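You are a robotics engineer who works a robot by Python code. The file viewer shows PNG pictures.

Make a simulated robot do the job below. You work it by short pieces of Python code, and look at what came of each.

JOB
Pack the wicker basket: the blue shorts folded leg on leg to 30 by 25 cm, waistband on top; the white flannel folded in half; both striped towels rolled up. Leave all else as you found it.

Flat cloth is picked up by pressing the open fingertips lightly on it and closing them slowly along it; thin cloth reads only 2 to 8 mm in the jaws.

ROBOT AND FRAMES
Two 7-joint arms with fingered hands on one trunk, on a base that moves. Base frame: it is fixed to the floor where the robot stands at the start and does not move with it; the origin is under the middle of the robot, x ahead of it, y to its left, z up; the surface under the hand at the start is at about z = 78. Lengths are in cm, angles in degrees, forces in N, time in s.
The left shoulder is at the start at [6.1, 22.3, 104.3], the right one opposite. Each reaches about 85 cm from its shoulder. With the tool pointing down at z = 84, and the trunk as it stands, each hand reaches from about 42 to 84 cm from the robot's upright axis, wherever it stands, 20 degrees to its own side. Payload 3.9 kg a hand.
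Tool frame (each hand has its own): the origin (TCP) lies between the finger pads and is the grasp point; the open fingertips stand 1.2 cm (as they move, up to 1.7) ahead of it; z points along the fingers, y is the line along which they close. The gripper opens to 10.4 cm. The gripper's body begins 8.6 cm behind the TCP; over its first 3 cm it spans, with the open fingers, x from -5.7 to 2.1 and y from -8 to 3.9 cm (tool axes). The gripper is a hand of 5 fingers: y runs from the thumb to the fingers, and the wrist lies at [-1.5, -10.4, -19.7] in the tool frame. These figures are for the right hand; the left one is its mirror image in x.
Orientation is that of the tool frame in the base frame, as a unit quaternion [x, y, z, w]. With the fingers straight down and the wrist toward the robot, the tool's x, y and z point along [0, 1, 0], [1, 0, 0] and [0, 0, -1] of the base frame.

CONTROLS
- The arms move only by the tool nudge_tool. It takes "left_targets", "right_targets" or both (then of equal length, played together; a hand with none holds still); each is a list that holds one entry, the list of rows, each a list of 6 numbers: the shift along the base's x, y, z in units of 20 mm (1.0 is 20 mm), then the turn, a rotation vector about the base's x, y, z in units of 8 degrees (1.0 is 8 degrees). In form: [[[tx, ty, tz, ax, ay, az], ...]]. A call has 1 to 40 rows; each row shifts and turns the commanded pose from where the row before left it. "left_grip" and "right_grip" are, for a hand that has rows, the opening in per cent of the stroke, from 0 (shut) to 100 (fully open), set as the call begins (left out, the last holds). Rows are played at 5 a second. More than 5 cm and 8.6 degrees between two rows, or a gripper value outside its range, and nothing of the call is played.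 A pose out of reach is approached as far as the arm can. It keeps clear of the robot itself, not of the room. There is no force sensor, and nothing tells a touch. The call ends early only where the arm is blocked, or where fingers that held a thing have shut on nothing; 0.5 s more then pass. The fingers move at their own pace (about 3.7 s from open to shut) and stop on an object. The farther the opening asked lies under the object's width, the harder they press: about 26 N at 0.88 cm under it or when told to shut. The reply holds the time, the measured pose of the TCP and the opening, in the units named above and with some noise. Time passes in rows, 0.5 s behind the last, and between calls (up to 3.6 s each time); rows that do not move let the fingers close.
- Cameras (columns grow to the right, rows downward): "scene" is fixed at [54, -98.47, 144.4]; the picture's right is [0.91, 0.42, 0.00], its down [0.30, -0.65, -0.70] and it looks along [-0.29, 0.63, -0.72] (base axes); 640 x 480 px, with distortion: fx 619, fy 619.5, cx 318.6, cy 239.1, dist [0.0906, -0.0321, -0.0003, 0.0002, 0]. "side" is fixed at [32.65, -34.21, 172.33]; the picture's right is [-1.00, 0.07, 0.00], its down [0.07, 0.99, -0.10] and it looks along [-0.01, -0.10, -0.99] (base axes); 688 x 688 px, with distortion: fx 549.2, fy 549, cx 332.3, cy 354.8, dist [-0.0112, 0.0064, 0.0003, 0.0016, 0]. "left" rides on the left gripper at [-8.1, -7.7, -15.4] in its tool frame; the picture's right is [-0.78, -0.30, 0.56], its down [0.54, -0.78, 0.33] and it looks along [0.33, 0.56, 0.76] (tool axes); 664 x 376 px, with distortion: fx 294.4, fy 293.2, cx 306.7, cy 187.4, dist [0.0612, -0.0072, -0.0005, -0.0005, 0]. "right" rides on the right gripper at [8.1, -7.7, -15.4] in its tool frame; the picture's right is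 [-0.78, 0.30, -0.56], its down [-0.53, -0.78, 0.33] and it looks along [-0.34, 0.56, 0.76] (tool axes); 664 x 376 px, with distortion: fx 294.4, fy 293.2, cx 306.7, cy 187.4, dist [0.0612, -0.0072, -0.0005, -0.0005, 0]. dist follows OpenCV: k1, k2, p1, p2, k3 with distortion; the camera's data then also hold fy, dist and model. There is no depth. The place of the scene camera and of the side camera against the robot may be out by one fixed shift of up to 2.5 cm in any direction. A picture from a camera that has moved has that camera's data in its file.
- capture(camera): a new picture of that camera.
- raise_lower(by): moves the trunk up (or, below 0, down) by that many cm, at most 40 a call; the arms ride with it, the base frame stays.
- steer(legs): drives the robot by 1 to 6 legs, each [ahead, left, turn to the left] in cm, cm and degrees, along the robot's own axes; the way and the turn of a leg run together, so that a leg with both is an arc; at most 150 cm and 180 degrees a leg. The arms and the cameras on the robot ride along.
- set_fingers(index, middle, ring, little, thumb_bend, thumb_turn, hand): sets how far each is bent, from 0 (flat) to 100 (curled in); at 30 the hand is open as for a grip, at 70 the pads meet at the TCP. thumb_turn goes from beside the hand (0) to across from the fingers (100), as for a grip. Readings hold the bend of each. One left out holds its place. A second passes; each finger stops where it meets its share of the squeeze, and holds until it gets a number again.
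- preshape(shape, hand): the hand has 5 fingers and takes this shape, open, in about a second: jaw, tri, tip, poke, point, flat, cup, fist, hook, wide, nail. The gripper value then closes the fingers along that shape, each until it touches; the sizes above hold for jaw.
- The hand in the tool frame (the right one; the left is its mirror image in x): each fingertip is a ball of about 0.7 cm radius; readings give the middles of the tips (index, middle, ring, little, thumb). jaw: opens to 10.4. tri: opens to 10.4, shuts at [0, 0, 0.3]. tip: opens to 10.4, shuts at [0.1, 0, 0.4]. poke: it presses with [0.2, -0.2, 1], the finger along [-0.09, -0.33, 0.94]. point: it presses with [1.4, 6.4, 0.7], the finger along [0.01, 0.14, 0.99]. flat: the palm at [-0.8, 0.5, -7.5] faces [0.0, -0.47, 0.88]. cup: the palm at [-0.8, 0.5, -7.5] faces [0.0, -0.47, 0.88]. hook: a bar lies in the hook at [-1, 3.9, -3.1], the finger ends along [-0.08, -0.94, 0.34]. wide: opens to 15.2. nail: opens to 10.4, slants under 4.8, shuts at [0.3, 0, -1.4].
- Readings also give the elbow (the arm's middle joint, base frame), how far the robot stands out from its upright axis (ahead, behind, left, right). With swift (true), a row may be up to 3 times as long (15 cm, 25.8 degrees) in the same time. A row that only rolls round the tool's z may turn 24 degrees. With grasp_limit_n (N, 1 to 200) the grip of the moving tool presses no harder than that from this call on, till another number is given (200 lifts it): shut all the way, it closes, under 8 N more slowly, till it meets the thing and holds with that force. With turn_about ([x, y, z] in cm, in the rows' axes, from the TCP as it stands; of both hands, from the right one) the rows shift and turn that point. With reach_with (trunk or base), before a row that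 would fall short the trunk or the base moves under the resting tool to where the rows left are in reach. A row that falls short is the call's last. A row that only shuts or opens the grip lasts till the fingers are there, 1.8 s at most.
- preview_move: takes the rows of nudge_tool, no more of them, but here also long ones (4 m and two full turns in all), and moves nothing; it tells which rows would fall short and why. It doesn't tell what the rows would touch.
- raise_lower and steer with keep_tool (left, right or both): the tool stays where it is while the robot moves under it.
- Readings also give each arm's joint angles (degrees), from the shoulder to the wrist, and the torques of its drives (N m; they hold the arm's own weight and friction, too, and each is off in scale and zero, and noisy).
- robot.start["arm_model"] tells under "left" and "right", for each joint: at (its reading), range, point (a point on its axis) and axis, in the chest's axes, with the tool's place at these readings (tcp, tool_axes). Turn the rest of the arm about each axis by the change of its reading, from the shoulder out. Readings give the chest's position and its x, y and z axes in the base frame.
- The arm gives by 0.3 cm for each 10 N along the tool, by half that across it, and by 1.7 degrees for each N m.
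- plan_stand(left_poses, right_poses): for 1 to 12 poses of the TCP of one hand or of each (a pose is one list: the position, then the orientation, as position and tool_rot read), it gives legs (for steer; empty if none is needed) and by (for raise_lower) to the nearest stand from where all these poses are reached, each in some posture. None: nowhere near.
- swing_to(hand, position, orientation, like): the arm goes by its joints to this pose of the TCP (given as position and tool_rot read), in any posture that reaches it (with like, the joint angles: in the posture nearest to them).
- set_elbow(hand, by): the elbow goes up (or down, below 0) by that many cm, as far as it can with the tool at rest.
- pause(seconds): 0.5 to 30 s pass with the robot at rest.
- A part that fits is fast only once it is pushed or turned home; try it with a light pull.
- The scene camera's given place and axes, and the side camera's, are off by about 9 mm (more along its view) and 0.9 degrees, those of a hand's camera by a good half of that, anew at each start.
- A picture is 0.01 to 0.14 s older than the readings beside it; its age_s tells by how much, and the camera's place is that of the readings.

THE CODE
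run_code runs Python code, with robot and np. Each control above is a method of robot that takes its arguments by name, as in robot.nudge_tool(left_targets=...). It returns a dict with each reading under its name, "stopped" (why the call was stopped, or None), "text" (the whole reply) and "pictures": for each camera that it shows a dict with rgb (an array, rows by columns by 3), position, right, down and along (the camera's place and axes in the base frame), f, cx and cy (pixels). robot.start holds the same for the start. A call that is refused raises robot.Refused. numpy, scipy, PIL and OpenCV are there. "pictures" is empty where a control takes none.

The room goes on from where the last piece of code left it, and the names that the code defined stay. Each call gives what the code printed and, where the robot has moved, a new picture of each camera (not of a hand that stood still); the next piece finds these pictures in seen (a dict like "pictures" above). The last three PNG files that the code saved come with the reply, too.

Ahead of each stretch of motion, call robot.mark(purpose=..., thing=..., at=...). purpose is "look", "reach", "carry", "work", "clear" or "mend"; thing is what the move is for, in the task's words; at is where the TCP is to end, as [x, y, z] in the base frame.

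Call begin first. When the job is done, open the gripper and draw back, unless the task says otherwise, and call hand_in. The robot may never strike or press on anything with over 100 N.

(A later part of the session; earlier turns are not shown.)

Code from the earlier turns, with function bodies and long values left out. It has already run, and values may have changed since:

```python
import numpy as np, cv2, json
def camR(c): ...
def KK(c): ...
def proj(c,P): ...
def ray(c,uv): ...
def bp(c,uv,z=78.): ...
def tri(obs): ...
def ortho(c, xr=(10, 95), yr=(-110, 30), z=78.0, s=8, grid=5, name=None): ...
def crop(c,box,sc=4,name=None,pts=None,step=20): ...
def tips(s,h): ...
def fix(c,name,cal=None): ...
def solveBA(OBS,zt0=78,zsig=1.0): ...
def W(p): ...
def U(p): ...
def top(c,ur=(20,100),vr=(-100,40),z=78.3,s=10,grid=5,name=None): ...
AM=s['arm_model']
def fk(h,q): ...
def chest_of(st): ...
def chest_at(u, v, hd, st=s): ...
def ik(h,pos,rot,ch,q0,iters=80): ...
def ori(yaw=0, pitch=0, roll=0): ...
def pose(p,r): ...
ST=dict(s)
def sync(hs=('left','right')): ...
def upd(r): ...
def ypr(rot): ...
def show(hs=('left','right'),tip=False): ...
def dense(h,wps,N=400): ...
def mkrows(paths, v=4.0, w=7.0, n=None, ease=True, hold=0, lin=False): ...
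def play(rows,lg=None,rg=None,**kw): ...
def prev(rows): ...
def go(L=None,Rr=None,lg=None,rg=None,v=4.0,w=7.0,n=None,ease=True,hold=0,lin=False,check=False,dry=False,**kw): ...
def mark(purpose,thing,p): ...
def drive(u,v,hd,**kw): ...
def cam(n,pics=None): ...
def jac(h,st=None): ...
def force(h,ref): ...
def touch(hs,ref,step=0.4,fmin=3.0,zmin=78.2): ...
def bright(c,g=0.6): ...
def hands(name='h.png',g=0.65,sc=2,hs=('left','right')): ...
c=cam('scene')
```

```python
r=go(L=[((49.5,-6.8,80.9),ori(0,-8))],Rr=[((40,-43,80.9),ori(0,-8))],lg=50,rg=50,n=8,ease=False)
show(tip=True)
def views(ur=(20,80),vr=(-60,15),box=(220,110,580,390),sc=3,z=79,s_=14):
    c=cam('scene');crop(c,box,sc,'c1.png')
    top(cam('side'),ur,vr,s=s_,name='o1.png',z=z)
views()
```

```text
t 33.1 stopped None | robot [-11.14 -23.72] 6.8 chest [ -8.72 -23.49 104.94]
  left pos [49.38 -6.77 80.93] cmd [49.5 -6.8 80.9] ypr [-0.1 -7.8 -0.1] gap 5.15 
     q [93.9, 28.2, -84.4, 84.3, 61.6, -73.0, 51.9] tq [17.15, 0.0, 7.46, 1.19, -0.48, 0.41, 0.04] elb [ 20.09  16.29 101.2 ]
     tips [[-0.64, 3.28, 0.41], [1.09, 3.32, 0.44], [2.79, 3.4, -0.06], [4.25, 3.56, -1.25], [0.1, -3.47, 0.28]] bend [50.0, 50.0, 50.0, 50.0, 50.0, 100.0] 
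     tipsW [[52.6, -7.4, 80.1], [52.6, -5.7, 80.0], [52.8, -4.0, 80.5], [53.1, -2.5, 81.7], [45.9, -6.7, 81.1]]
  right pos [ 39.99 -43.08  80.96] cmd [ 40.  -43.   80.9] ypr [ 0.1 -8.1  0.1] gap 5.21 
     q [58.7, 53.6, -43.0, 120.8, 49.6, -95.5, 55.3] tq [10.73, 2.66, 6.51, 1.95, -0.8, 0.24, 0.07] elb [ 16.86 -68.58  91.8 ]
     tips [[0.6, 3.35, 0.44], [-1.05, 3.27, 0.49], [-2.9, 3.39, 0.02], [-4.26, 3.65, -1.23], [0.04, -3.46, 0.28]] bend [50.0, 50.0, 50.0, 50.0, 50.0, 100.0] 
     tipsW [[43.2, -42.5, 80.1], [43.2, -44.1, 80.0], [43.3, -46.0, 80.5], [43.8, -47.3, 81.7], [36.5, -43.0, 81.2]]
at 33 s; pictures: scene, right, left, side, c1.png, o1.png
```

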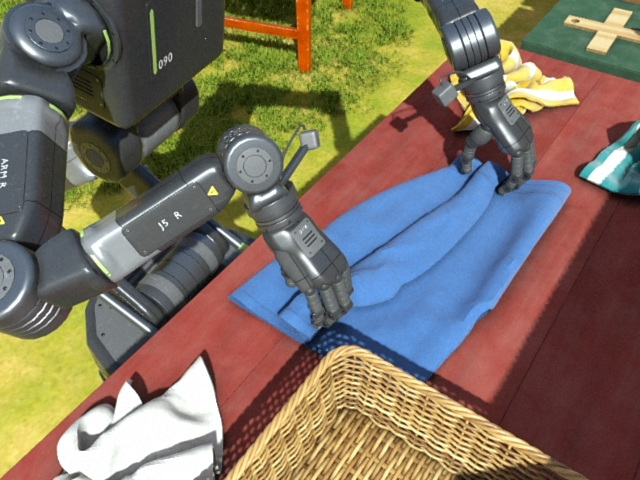

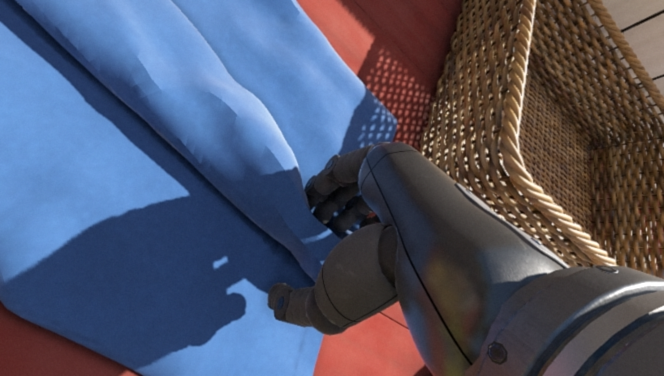

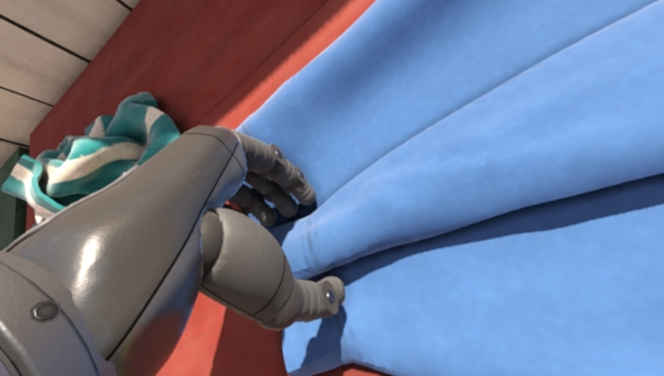

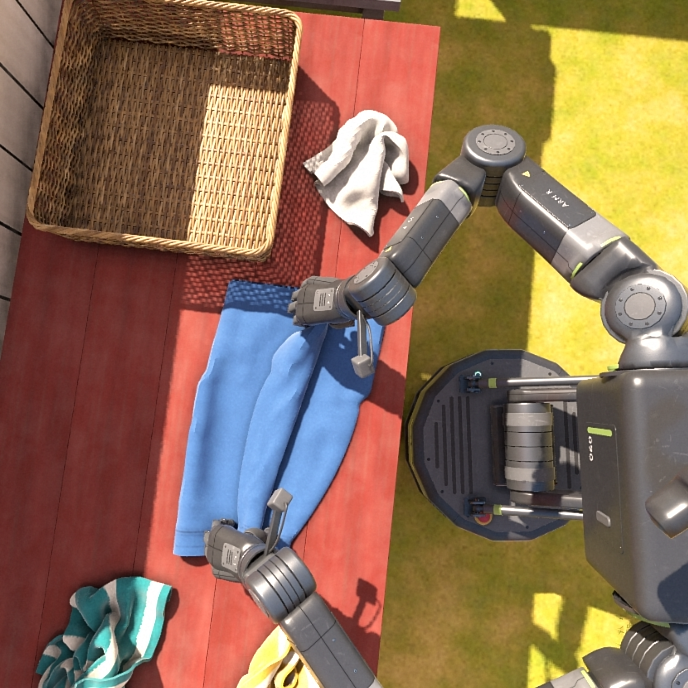

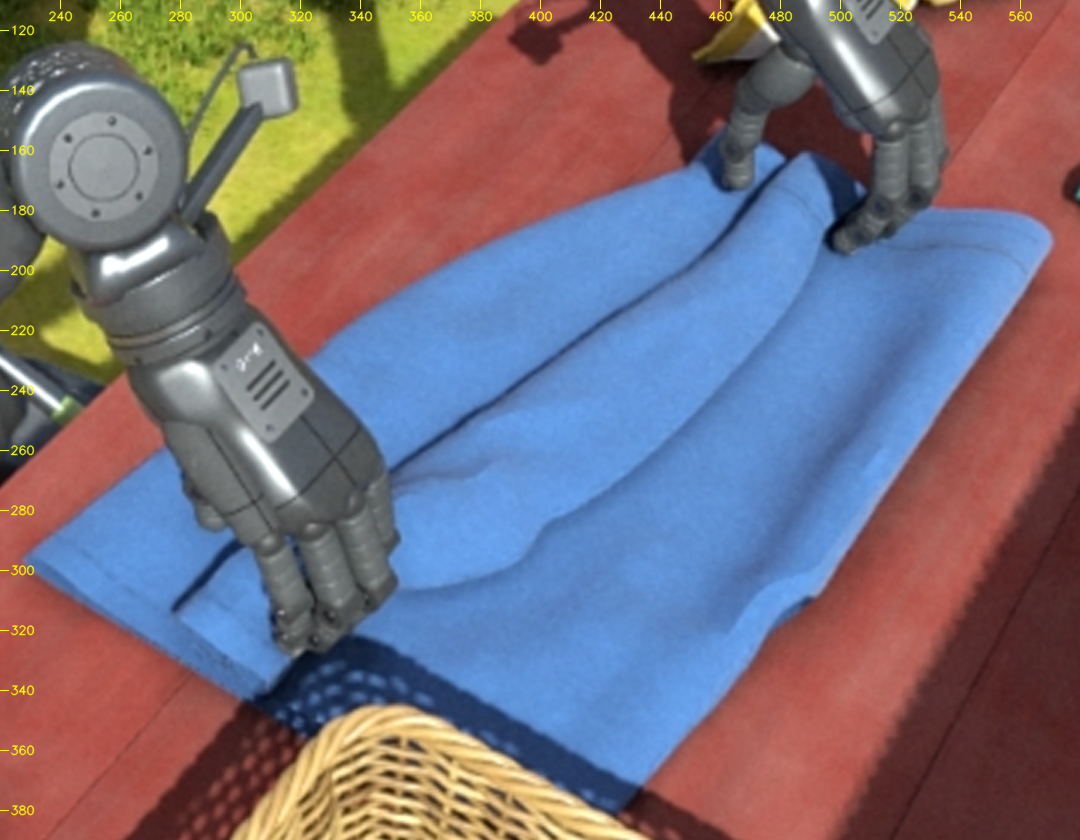

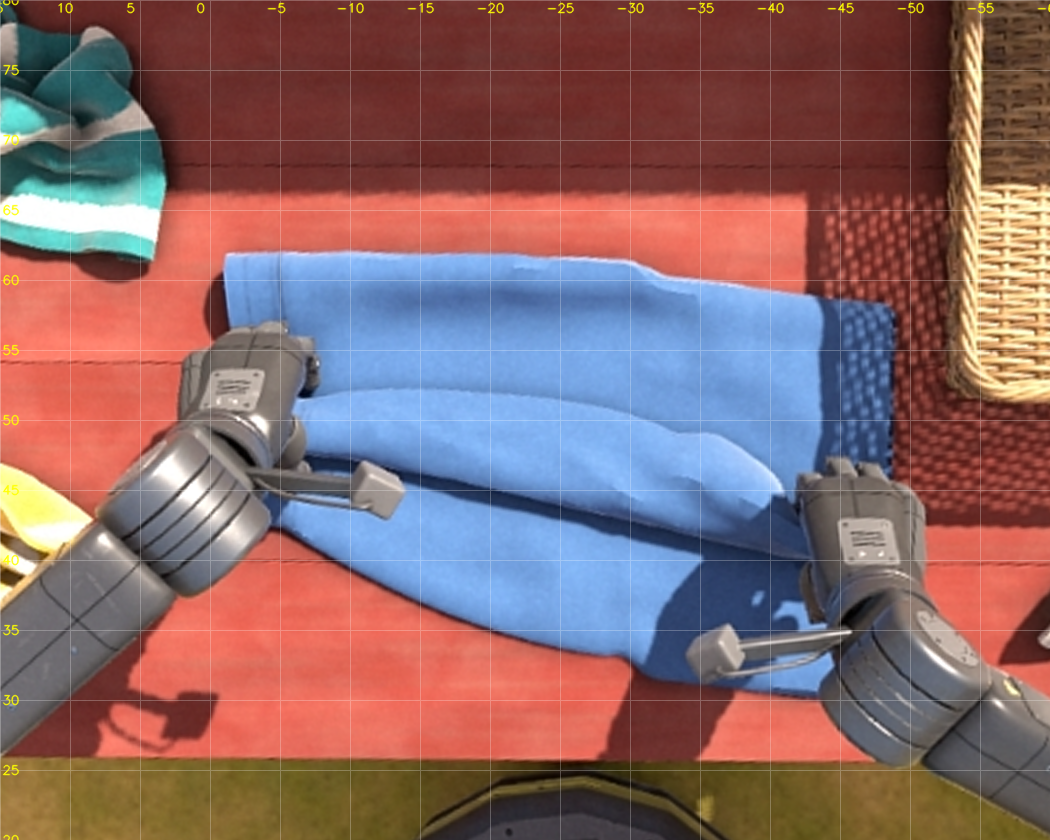

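```python
mark('work','blue shorts',(27,-43,81))
go(L=[((48.5,-6.8,80.6),None),((37,-7.5,80.8),None)],Rr=[((39,-43,80.6),None),((26.5,-43,80.8),ori(0,-8))],v=1.5,dry=True)
r=go(L=[((48.5,-6.8,80.6),None),((43.5,-7.2,80.7),None)],Rr=[((39,-43,80.6),None),((33.5,-43,80.7),None)],v=1.2)
show();views()
```

```text
preview 11 ['right hand would fall short: row 10, 11 (row 10: joint 4 at its end (1 is at the shoulder); short by 1.5 cm and 0.0 degrees; the last pose is in reach with the trunk moved by 5.0 cm; with reach_with the robot looks for a place from which the rows are in reach)']
t 34.9 stopped None | robot [-11.14 -23.72] 6.8 chest [ -8.79 -23.48 104.94]
  left pos [43.36 -7.1  80.75] cmd [43.5 -7.2 80.7] ypr [-0.1 -7.8 -0.1] gap 5.15 
     q [92.4, 34.3, -84.1, 100.2, 58.7, -77.4, 60.8] tq [14.92, 0.75, 7.52, 0.88, -0.52, 0.41, 0.03] elb [ 18.04  19.17 100.7 ]
  right pos [ 33.49 -43.01  80.76] cmd [ 33.5 -43.   80.7] ypr [-0.  -8.   0.1] gap 5.21 
     q [53.2, 59.0, -41.2, 134.3, 50.3, -97.8, 63.4] tq [9.14, 3.11, 6.24, 1.71, -0.6, 0.12, -0.02] elb [ 14.1  -70.72  92.1 ]
at 36 s; pictures: scene, right, left, side, c1.png, o1.png
```

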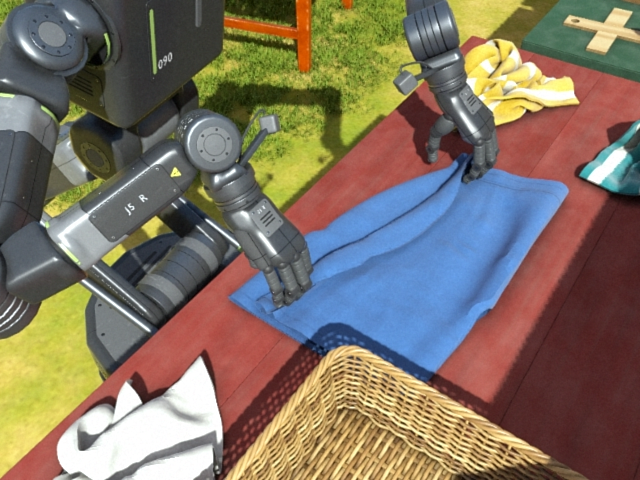

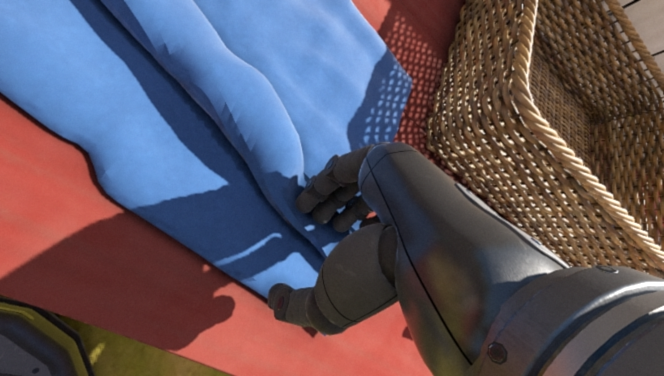

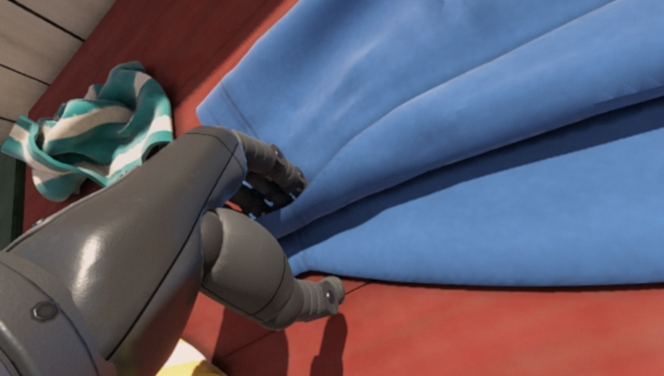

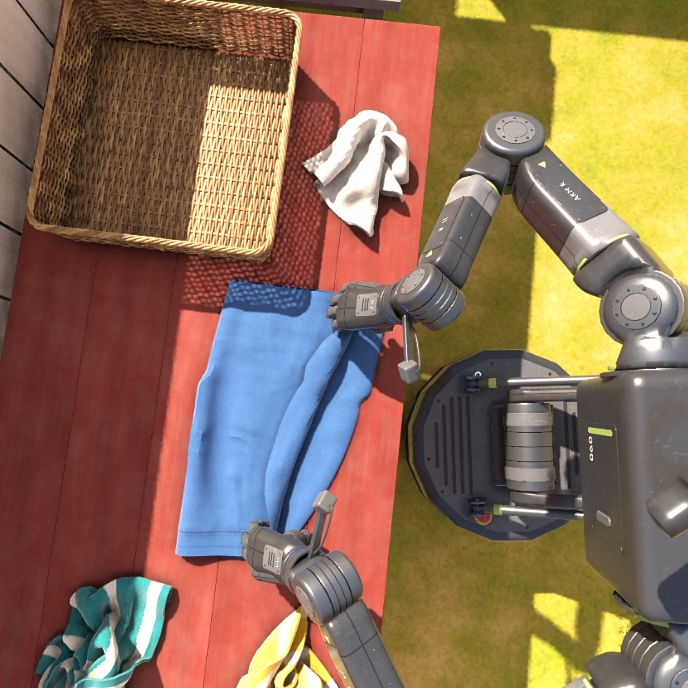

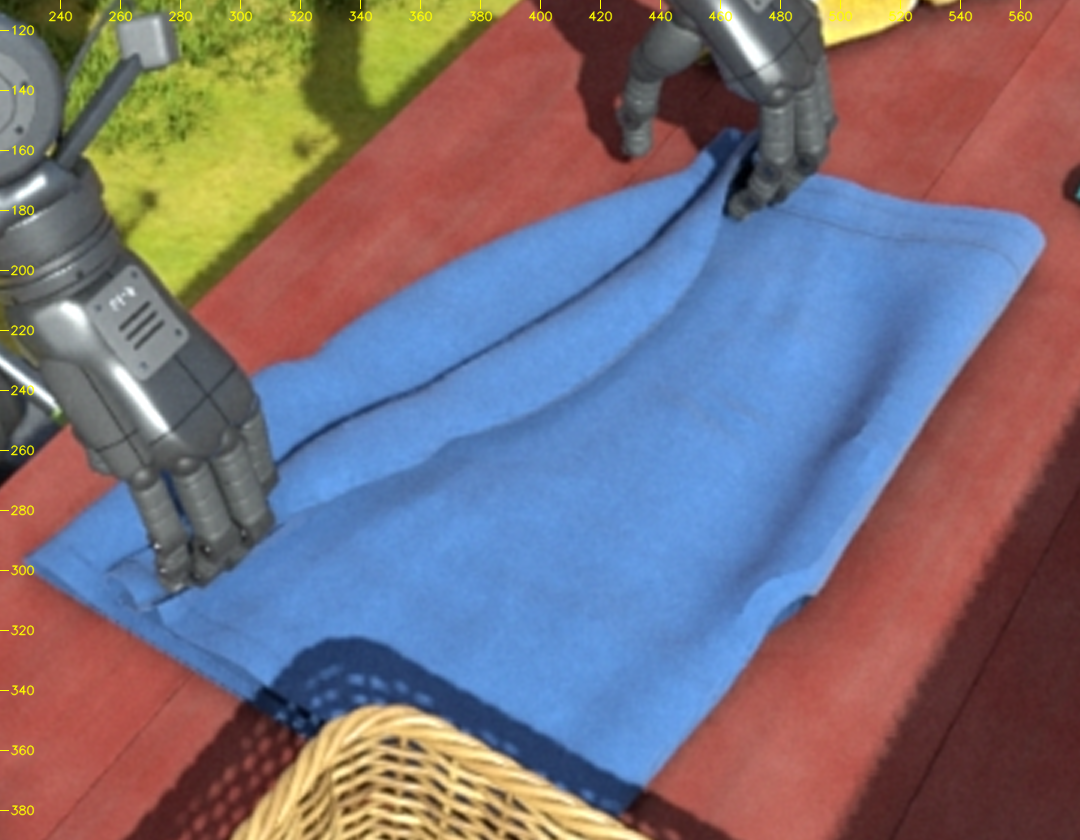

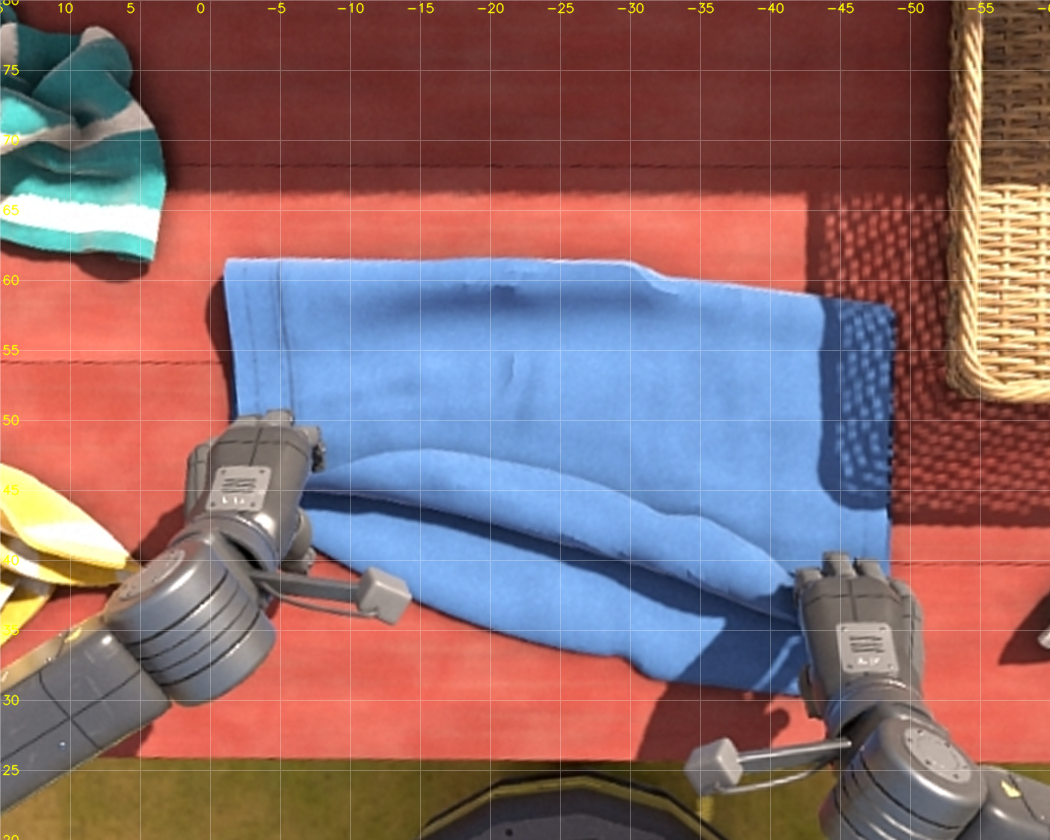

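```python
r=go(L=[((39.5,-10,81.0),ori(0,-10)),((34.5,-17,81.2),ori(0,-12))],Rr=[((30.5,-42.5,81.0),ori(0,-13)),((27.5,-41.5,81.3),ori(0,-17))],v=1.4,check=True)
show();views()
```

```text
preview 12 ['every row is in reach']
t 38.4 stopped None | robot [-11.14 -23.72] 6.8 chest [ -8.83 -23.53 105.05]
  left pos [ 34.37 -16.94  81.21] cmd [ 34.5 -17.   81.2] ypr [  0.  -11.8   0.2] gap 5.15 
     q [93.7, 23.7, -86.0, 111.9, 60.1, -89.4, 80.3] tq [14.96, -0.1, 7.55, 1.09, -0.53, 0.14, 0.02] elb [ 21.31  14.08 101.1 ]
  right pos [ 27.59 -41.56  81.37] cmd [ 27.5 -41.5  81.3] ypr [ -0.1 -16.6   0. ] gap 5.21 
     q [58.4, 58.7, -45.3, 139.6, 61.2, -104.7, 71.9] tq [8.04, 3.26, 6.16, 1.74, -0.6, 0.14, 0.02] elb [ 15.16 -70.42  93.3 ]
at 39 s; pictures: scene, right, left, side, c1.png, o1.png
```

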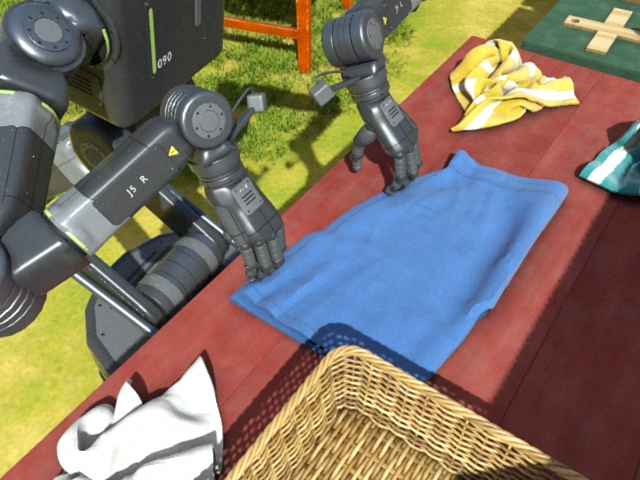

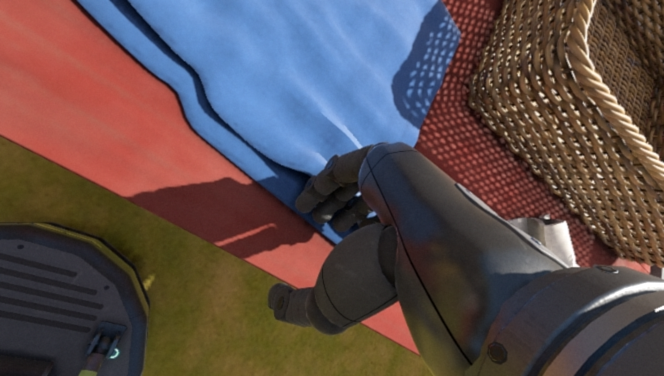

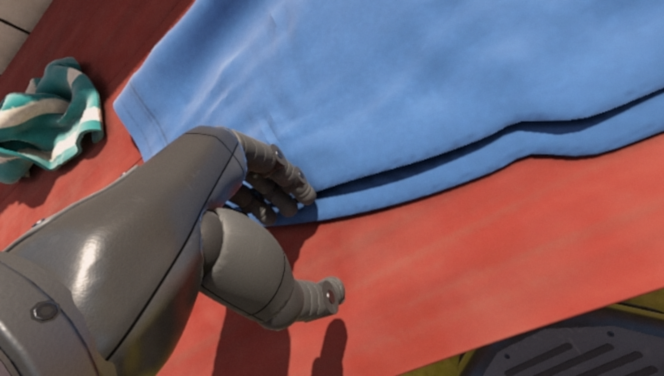

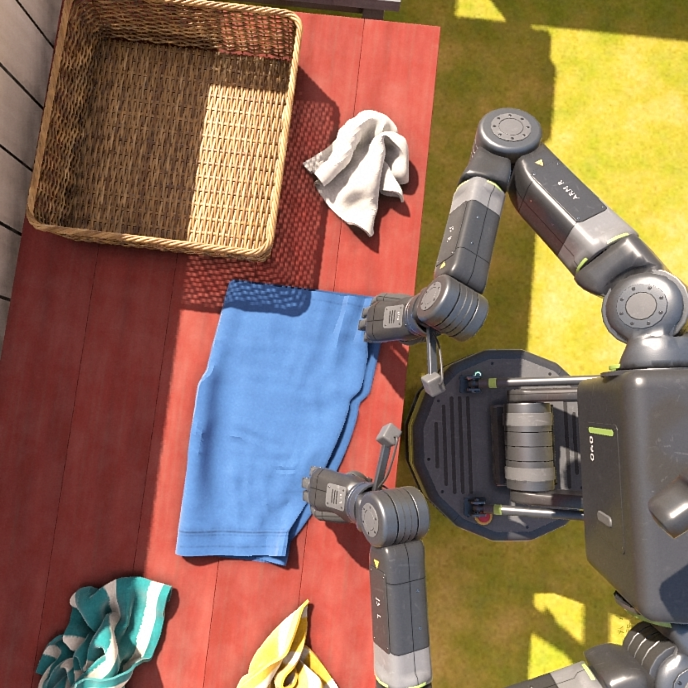

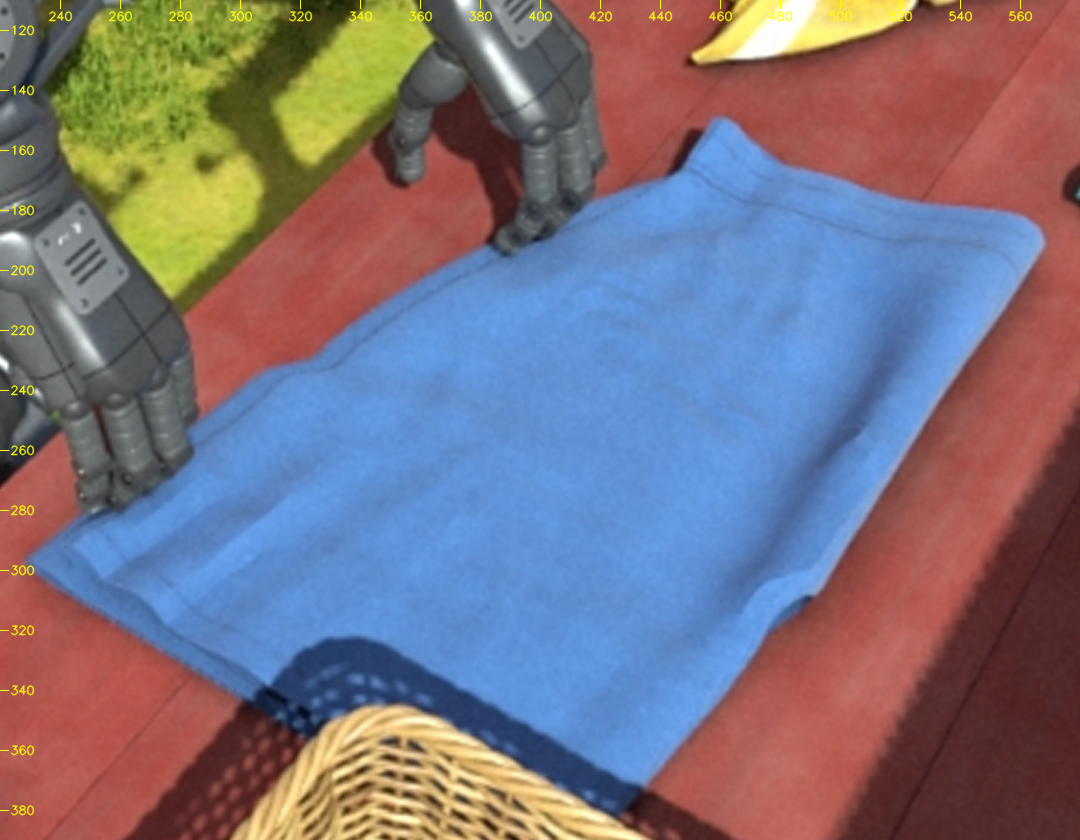

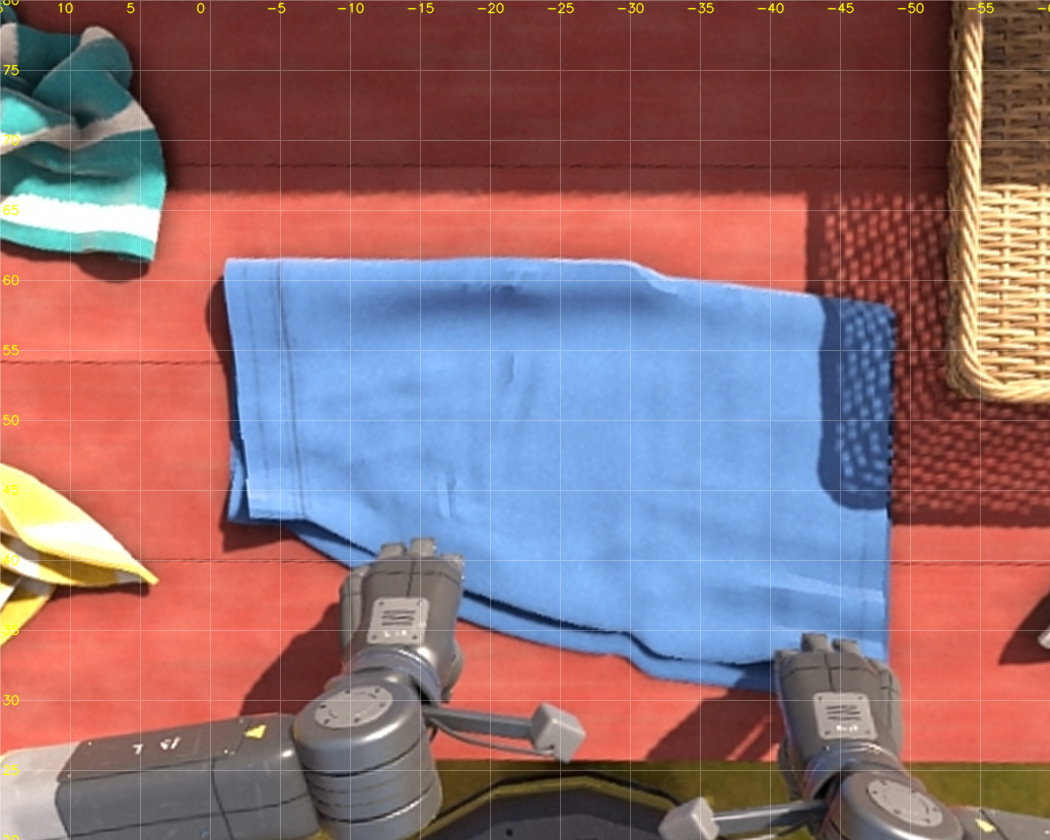

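```python
def best(h,p,rot,ch,n=6,seed=0):
    rg=np.array(AM[h]['range']);out=[]
    base=np.array([90,30,-80,80,55,-70,50.])
    seeds=[base,np.array([60,50,-45,110,45,-90,55.]),np.array([90,30,-80,80,0,-50,0.]),np.array([90,30,-80,80,100,-50,90.]),np.array([70,30,-50,80,-40,-60,100.]),np.array([70,40,-60,80,110,-70,-20.])][:n]
    for q0 in seeds:
        q,er,el=ik(h,W(p),rot,ch,q0,50)
        m=np.minimum(q-rg[:,0],rg[:,1]-q).min()
        out.append((er>0.1,-min(m,25) if er<0.1 else er,q,er,U(el),m))
    out.sort(key=lambda x:x[:2]);return out[0][2:]
def rep(tag,h,p,yaw,st,pitch=0,roll=0):
    q,er,el,m=best(h,p,ori(yaw,pitch,roll),chest_at(*st));print(f'{tag:5s}{h:6s}',p,'yaw',yaw,'st',st,'err %.1f margin %.0f'%(er,m),q.round(),'elb',el.round())
for st in[(-11,-24,7),(-5,-24,0),(-5,-24,-15)]:
    rep('C1','left',(58,-25,80),-90,st);rep('C1','right',(38,-25,80),90,st)
for st in[(8,-76,-10),(8,-76,-25),(8,-80,-35)]:
    rep('C1p','left',(80,-79,80),-90,st);rep('C1p','right',(60,-79,80),90,st)
    rep('C1p','left',(80,-60,113),-90,st);rep('C1p','right',(60,-60,113),90,st)
for st in[(-5,-45,25),(-8,-55,40)]:
    rep('C3','right',(58,-25,80),100,st);rep('C3','left',(38,-25,80),75,st)
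cs=cam('side');print('floor',U(bp(cs,[(103,37),(288,60),(80,200),(268,235)],79)))
crop(cs,(10,0,330,280),4,'c1.png')
```

```text
C1   left   (58, -25, 80) yaw -90 st (-11, -24, 7) err 4.2 margin 2 [  98.  -17. -145.    6.    2.   70.   96.] elb [ 25.  -6. 105.]
C1   right  (38, -25, 80) yaw 90 st (-11, -24, 7) err 0.0 margin 43 [ 85.  41. -78. 101.  96. -60. -29.] elb [ 25. -62.  98.]
C1   left   (58, -25, 80) yaw -90 st (-5, -24, 0) err 0.0 margin 30 [ 89.   7. -72.  42. 102. -73. -61.] elb [33.  0. 99.]
C1   right  (38, -25, 80) yaw 90 st (-5, -24, 0) err 0.0 margin 36 [ 86.  35. -81. 108.  92. -59. -21.] elb [ 28. -63.  98.]
C1   left   (58, -25, 80) yaw -90 st (-5, -24, -15) err 0.0 margin 47 [ 86.  35. -72.  69. 103. -68. -48.] elb [37.  6. 98.]
C1   right  (38, -25, 80) yaw 90 st (-5, -24, -15) err 0.0 margin 38 [ 87.  15. -82.  93.  96. -63. -31.] elb [ 24. -61.  97.]
C1p  left   (80, -79, 80) yaw -90 st (8, -76, -10) err 1.7 margin 17 [ 92.   6. -66.  19. 100. -75. -73.] elb [ 50. -63. 102.]
C1p  right  (60, -79, 80) yaw 90 st (8, -76, -10) err 0.0 margin 38 [ 87.  15. -77.  75. 101. -68. -46.] elb [  40. -111.   97.]
C1p  left   (80, -60, 113) yaw -90 st (8, -76, -10) err 5.1 margin 11 [ 122.   22.  -64.   19.  101. -104.  -69.] elb [ 47. -53. 119.]
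C1p  right  (60, -60, 113) yaw 90 st (8, -76, -10) err 2.1 margin 2 [132. -21. -90.  27. 141. -80. -44.] elb [ 37. -90. 120.]
C1p  left   (80, -79, 80) yaw -90 st (8, -76, -25) err 0.0 margin 42 [ 88.  35. -69.  45. 105. -73. -62.] elb [ 55. -54.  99.]
C1p  right  (60, -79, 80) yaw 90 st (8, -76, -25) err 0.0 margin 14 [ 89.  -9. -79.  52. 105. -72. -59.] elb [  36. -105.   99.]
C1p  left   (80, -60, 113) yaw -90 st (8, -76, -25) err 2.0 margin 3 [ 127.   38.  -65.   19.   96. -112.  -70.] elb [ 52. -54. 119.]
C1p  right  (60, -60, 113) yaw 90 st (8, -76, -25) err 7.4 margin 2 [136. -21. -92.  44. 150. -60. -46.] elb [ 33. -97. 120.]
C1p  left   (80, -79, 80) yaw -90 st (8, -80, -35) err 0.0 margin 45 [ 83.  60. -69.  62. 111. -70. -60.] elb [ 56. -53. 100.]
C1p  right  (60, -79, 80) yaw 90 st (8, -80, -35) err 3.1 margin 2 [ 97. -21. -97.  49. 124. -58. -63.] elb [  32. -107.  100.]
C1p  left   (80, -60, 113) yaw -90 st (8, -80, -35) err 1.0 margin 2 [ 144.   47. -145.   11.  155. -113.  -83.] elb [ 54. -56. 119.]
C1p  right  (60, -60, 113) yaw 90 st (8, -80, -35) err 12.9 margin 2 [141. -21. -93.  61. 162. -42. -52.] elb [  26. -103.  124.]
C3   right  (58, -25, 80) yaw 100 st (-5, -45, 25) err 0.0 margin 43 [ 88.  20. -72.  51. 100. -69. -51.] elb [ 42. -58.  98.]
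C3   left   (38, -25, 80) yaw 75 st (-5, -45, 25) err 0.0 margin 15 [ 110.    2. -109.   96.   76. -100.  143.] elb [ 21.  -9. 109.]
C3   right  (58, -25, 80) yaw 100 st (-8, -55, 40) err 0.0 margin 38 [ 89.  25. -69.  40. 100. -68. -52.] elb [ 42. -58.  99.]
C3   left   (38, -25, 80) yaw 75 st (-8, -55, 40) err 0.0 margin 16 [ 109.   -7. -110.   77.   71.  -89.  120.] elb [ 10. -18. 109.]
floor [[ 87.53 -92.04  79.  ]
 [ 52.68 -90.98  79.  ]
 [ 86.88 -60.44  79.  ]
 [ 52.38 -57.5   79.  ]]
at 39 s; pictures: c1.png
```

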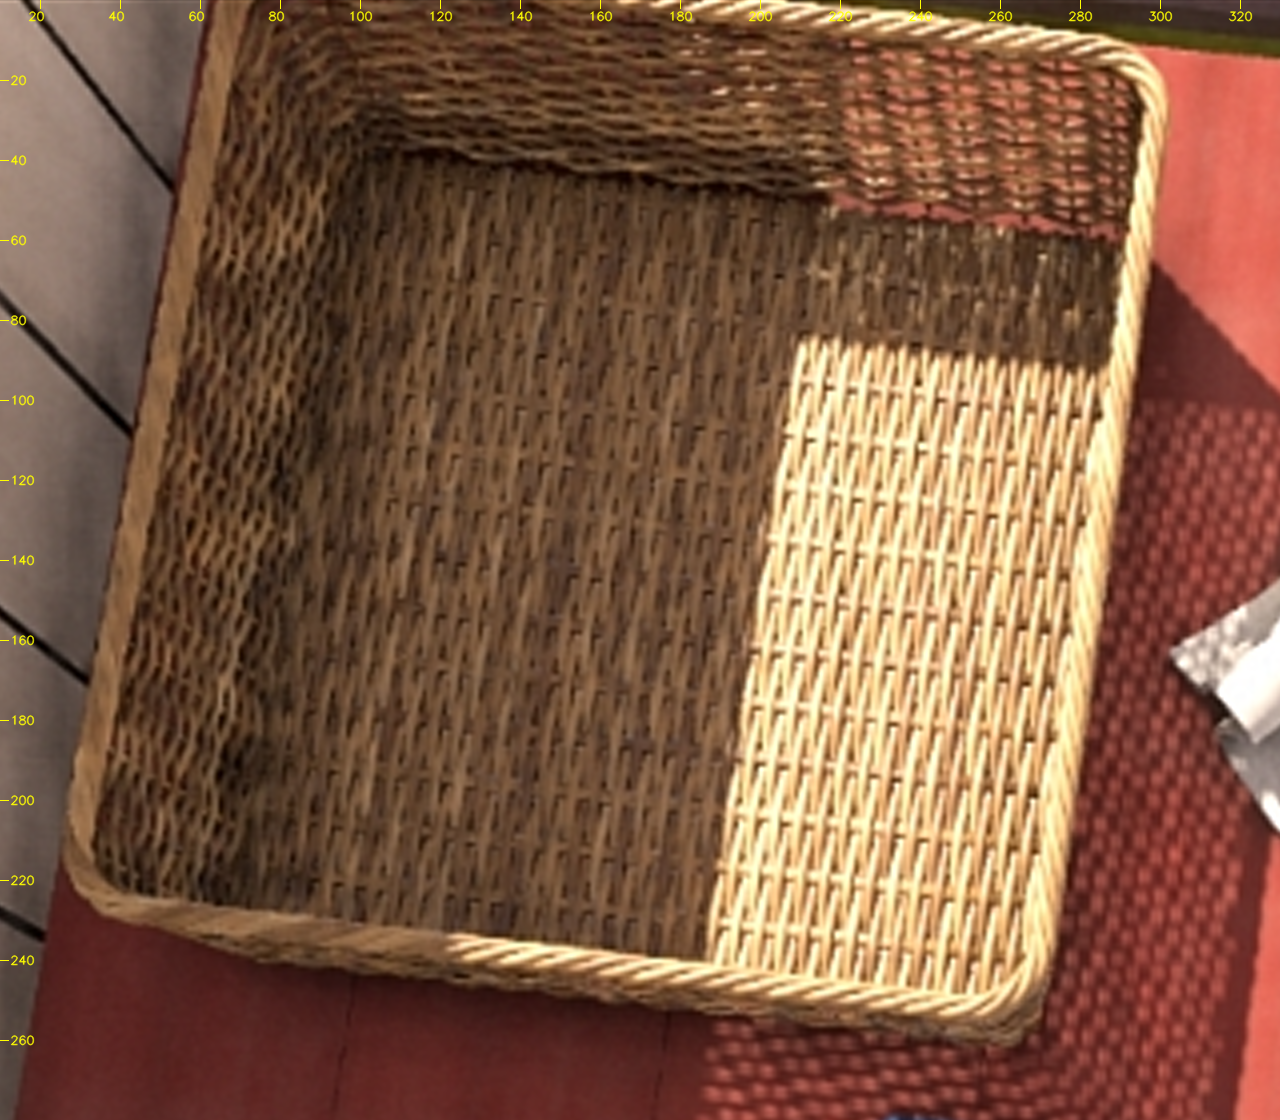

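```python
mark('reach','blue shorts',(56,-25,80))
r=go(L=[((40,-16,87),ori(-20,-5)),((52,-22,87),ori(-72))],Rr=[((30,-39,87),ori(20,-8)),((36.5,-27,86),ori(82))],lg=92,rg=92,check=True)
r=drive(-3,-24,-14,keep_tool='both');show()
views()
```

```text
preview 14 ['every row is in reach']
t 45.7 stopped None | robot [ -2.77 -24.03] -13.9 chest [ -0.53 -24.4  105.06]
  left pos [ 52.03 -21.8   87.  ] cmd [ 52.03 -21.8   87.  ] ypr [-72.    0.4   0.1] gap 9.73 
     q [88.2, 51.0, -69.7, 103.4, 89.9, -65.4, -8.0] tq [13.59, 0.78, 7.93, 0.75, 0.11, 0.76, 0.0] elb [ 35.46  14.54 100.6 ]
  right pos [ 36.71 -26.97  86.06] cmd [ 36.71 -26.97  86.06] ypr [81.9 -0.1 -0. ] gap 9.64 
     q [73.4, 15.2, -56.5, 108.7, 79.9, -84.9, -13.4] tq [13.1, -1.47, 6.71, 2.06, 0.15, 0.57, 0.01] elb [ 24.18 -60.83  91.  ]
at 46 s; pictures: scene, right, left, side, c1.png, o1.png
```

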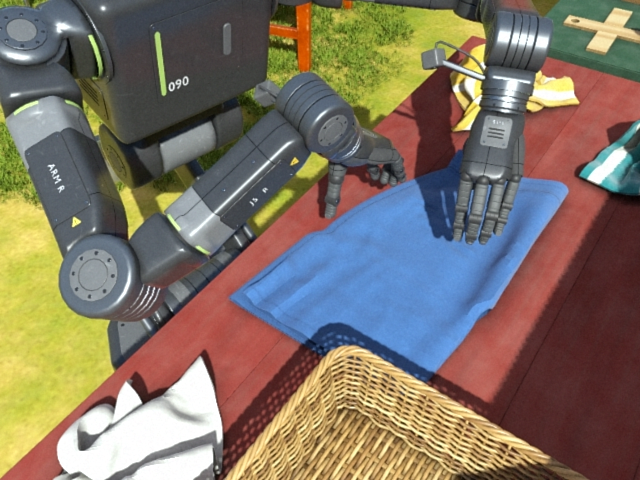

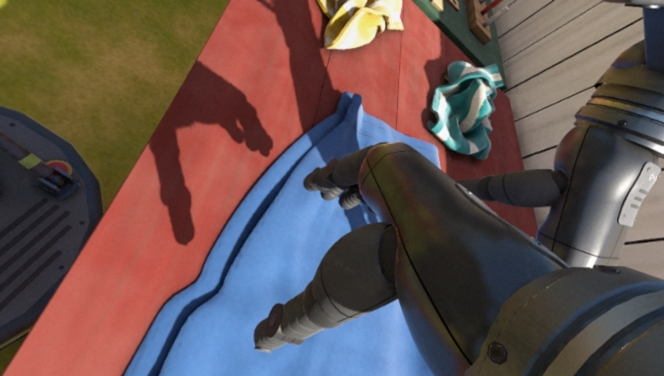

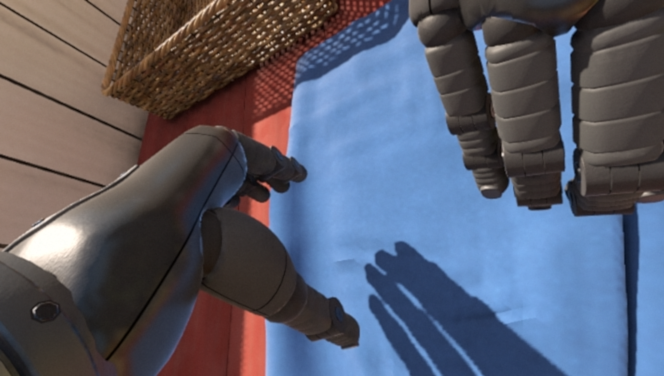

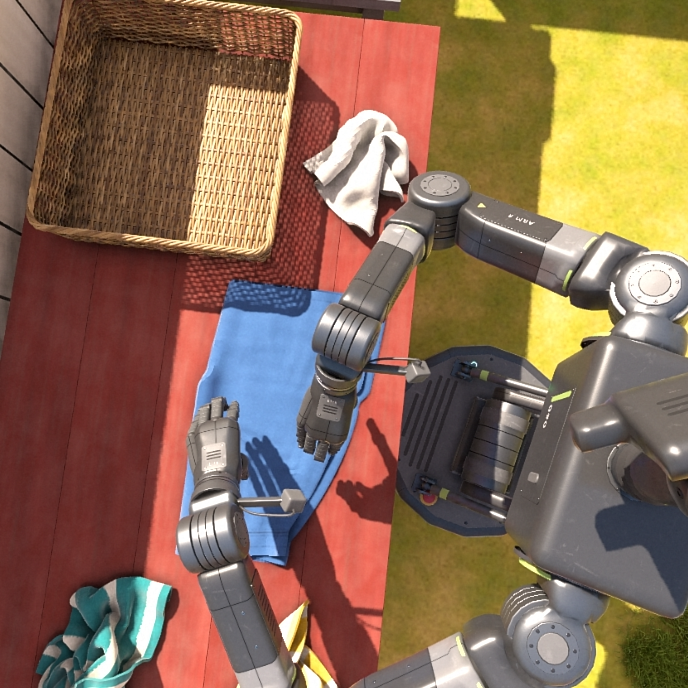

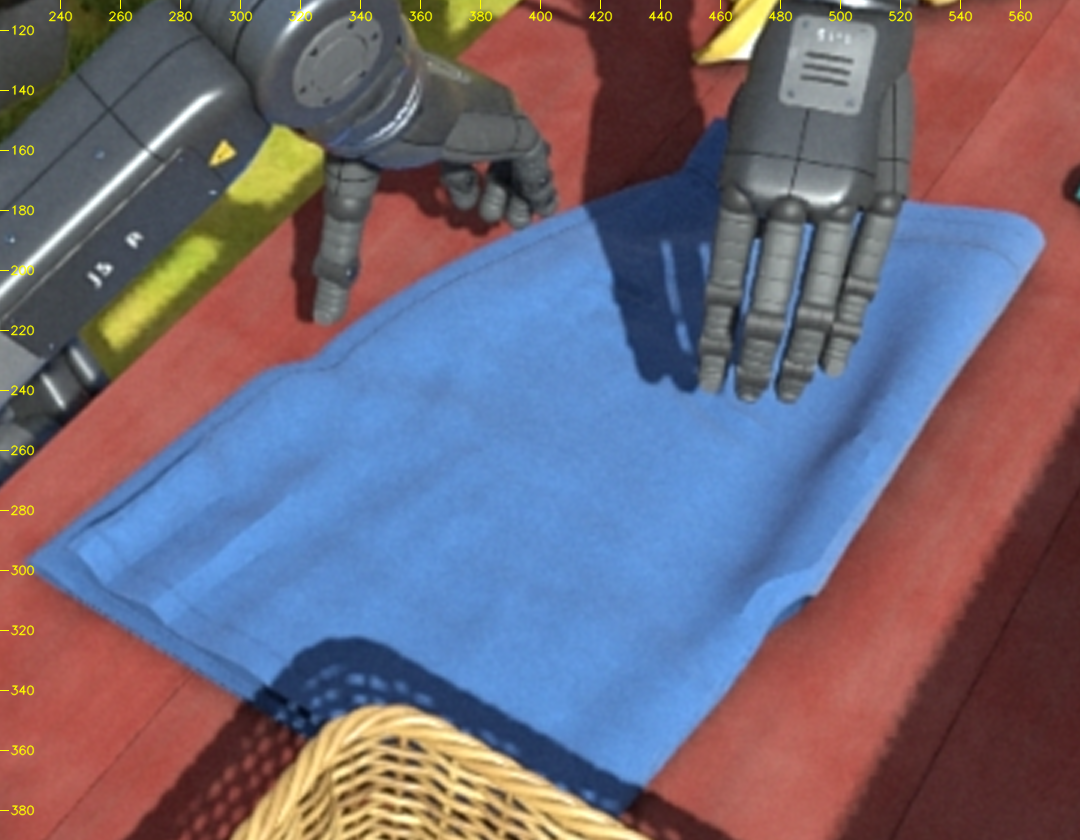

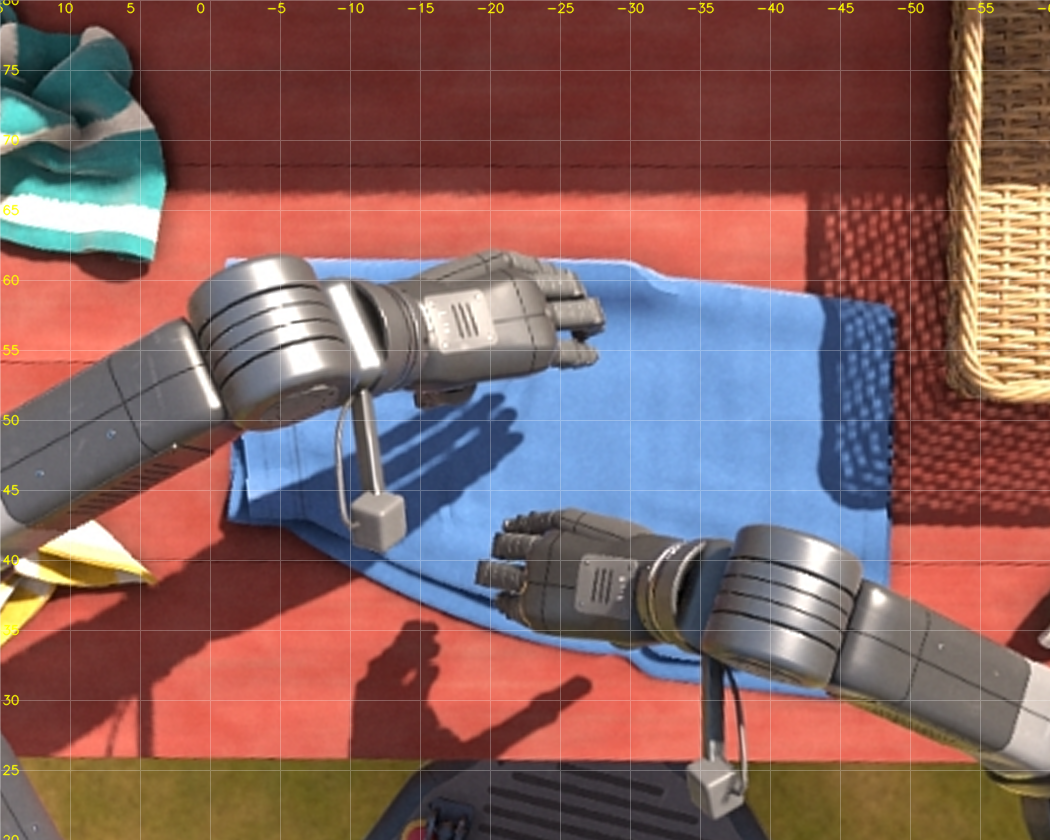

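```python
r=go(L=[((56.3,-25,83),ori(-87)),((56.3,-25,80.5),None)],Rr=[((38.6,-25,83),ori(86)),((38.6,-25,80.5),None)],v=2.5,check=True)
ref=dict(ST)
r=go(L=[(56.3,-25,79.7)],Rr=[(38.6,-25,79.7)],n=2);print([force(h,ref) for h in('left','right')])
touch([h for h in('left','right') if force(h,ref)<5],ref,step=0.3,fmin=5)
show(tip=True)
```

```text
preview 5 ['every row is in reach']
[1.5782018526192119, 0.6080932722078266]
left z 79.66 cmd 79.4 F 3.4
right z 79.54 cmd 79.4 F 3.0
left z 79.61 cmd 79.1 F 7.3
right z 79.45 cmd 79.1 F 6.6
t 49.4 stopped None | robot [ -2.77 -24.03] -13.9 chest [ -0.65 -24.41 105.08]
  left pos [ 56.32 -25.27  79.61] cmd [ 56.3 -25.   79.1] ypr [-87.1   0.4   0.1] gap 9.61 
     q [81.5, 38.9, -69.5, 82.3, 95.7, -65.2, -36.7] tq [12.41, 0.9, 4.89, 1.33, -0.08, 0.28, -0.07] elb [37.78  8.56 96.6 ]
     tips [[-0.67, 5.3, 0.46], [1.12, 5.52, 0.36], [2.82, 5.49, 0.04], [4.3, 5.27, -1.69], [-0.06, -5.61, 0.29]] bend [33.0, 33.0, 33.0, 34.0, 33.0, 98.0] 
     tipsW [[55.9, -30.6, 79.2], [57.7, -30.7, 79.3], [59.4, -30.6, 79.6], [60.9, -30.3, 81.4], [56.0, -19.7, 79.3]]
  right pos [ 38.53 -25.11  79.45] cmd [ 38.6 -25.   79.1] ypr [86.   0.6 -0.3] gap 9.49 
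     q [67.9, 12.8, -61.1, 100.9, 76.3, -79.2, -24.8] tq [10.58, -0.9, 4.58, 2.1, 0.11, 0.06, -0.03] elb [ 23.28 -59.27  88.  ]
     tips [[0.56, 5.27, 0.41], [-1.12, 5.44, 0.43], [-2.68, 5.47, 0.1], [-4.31, 5.32, -1.73], [0.07, -5.55, 0.23]] bend [33.0, 33.0, 33.0, 34.0, 34.0, 98.0] 
     tipsW [[38.3, -19.8, 79.1], [40.0, -19.8, 79.1], [41.6, -19.8, 79.4], [43.2, -20.1, 81.3], [38.1, -30.6, 79.2]]
at 49 s; pictures: scene, right, left, side
```

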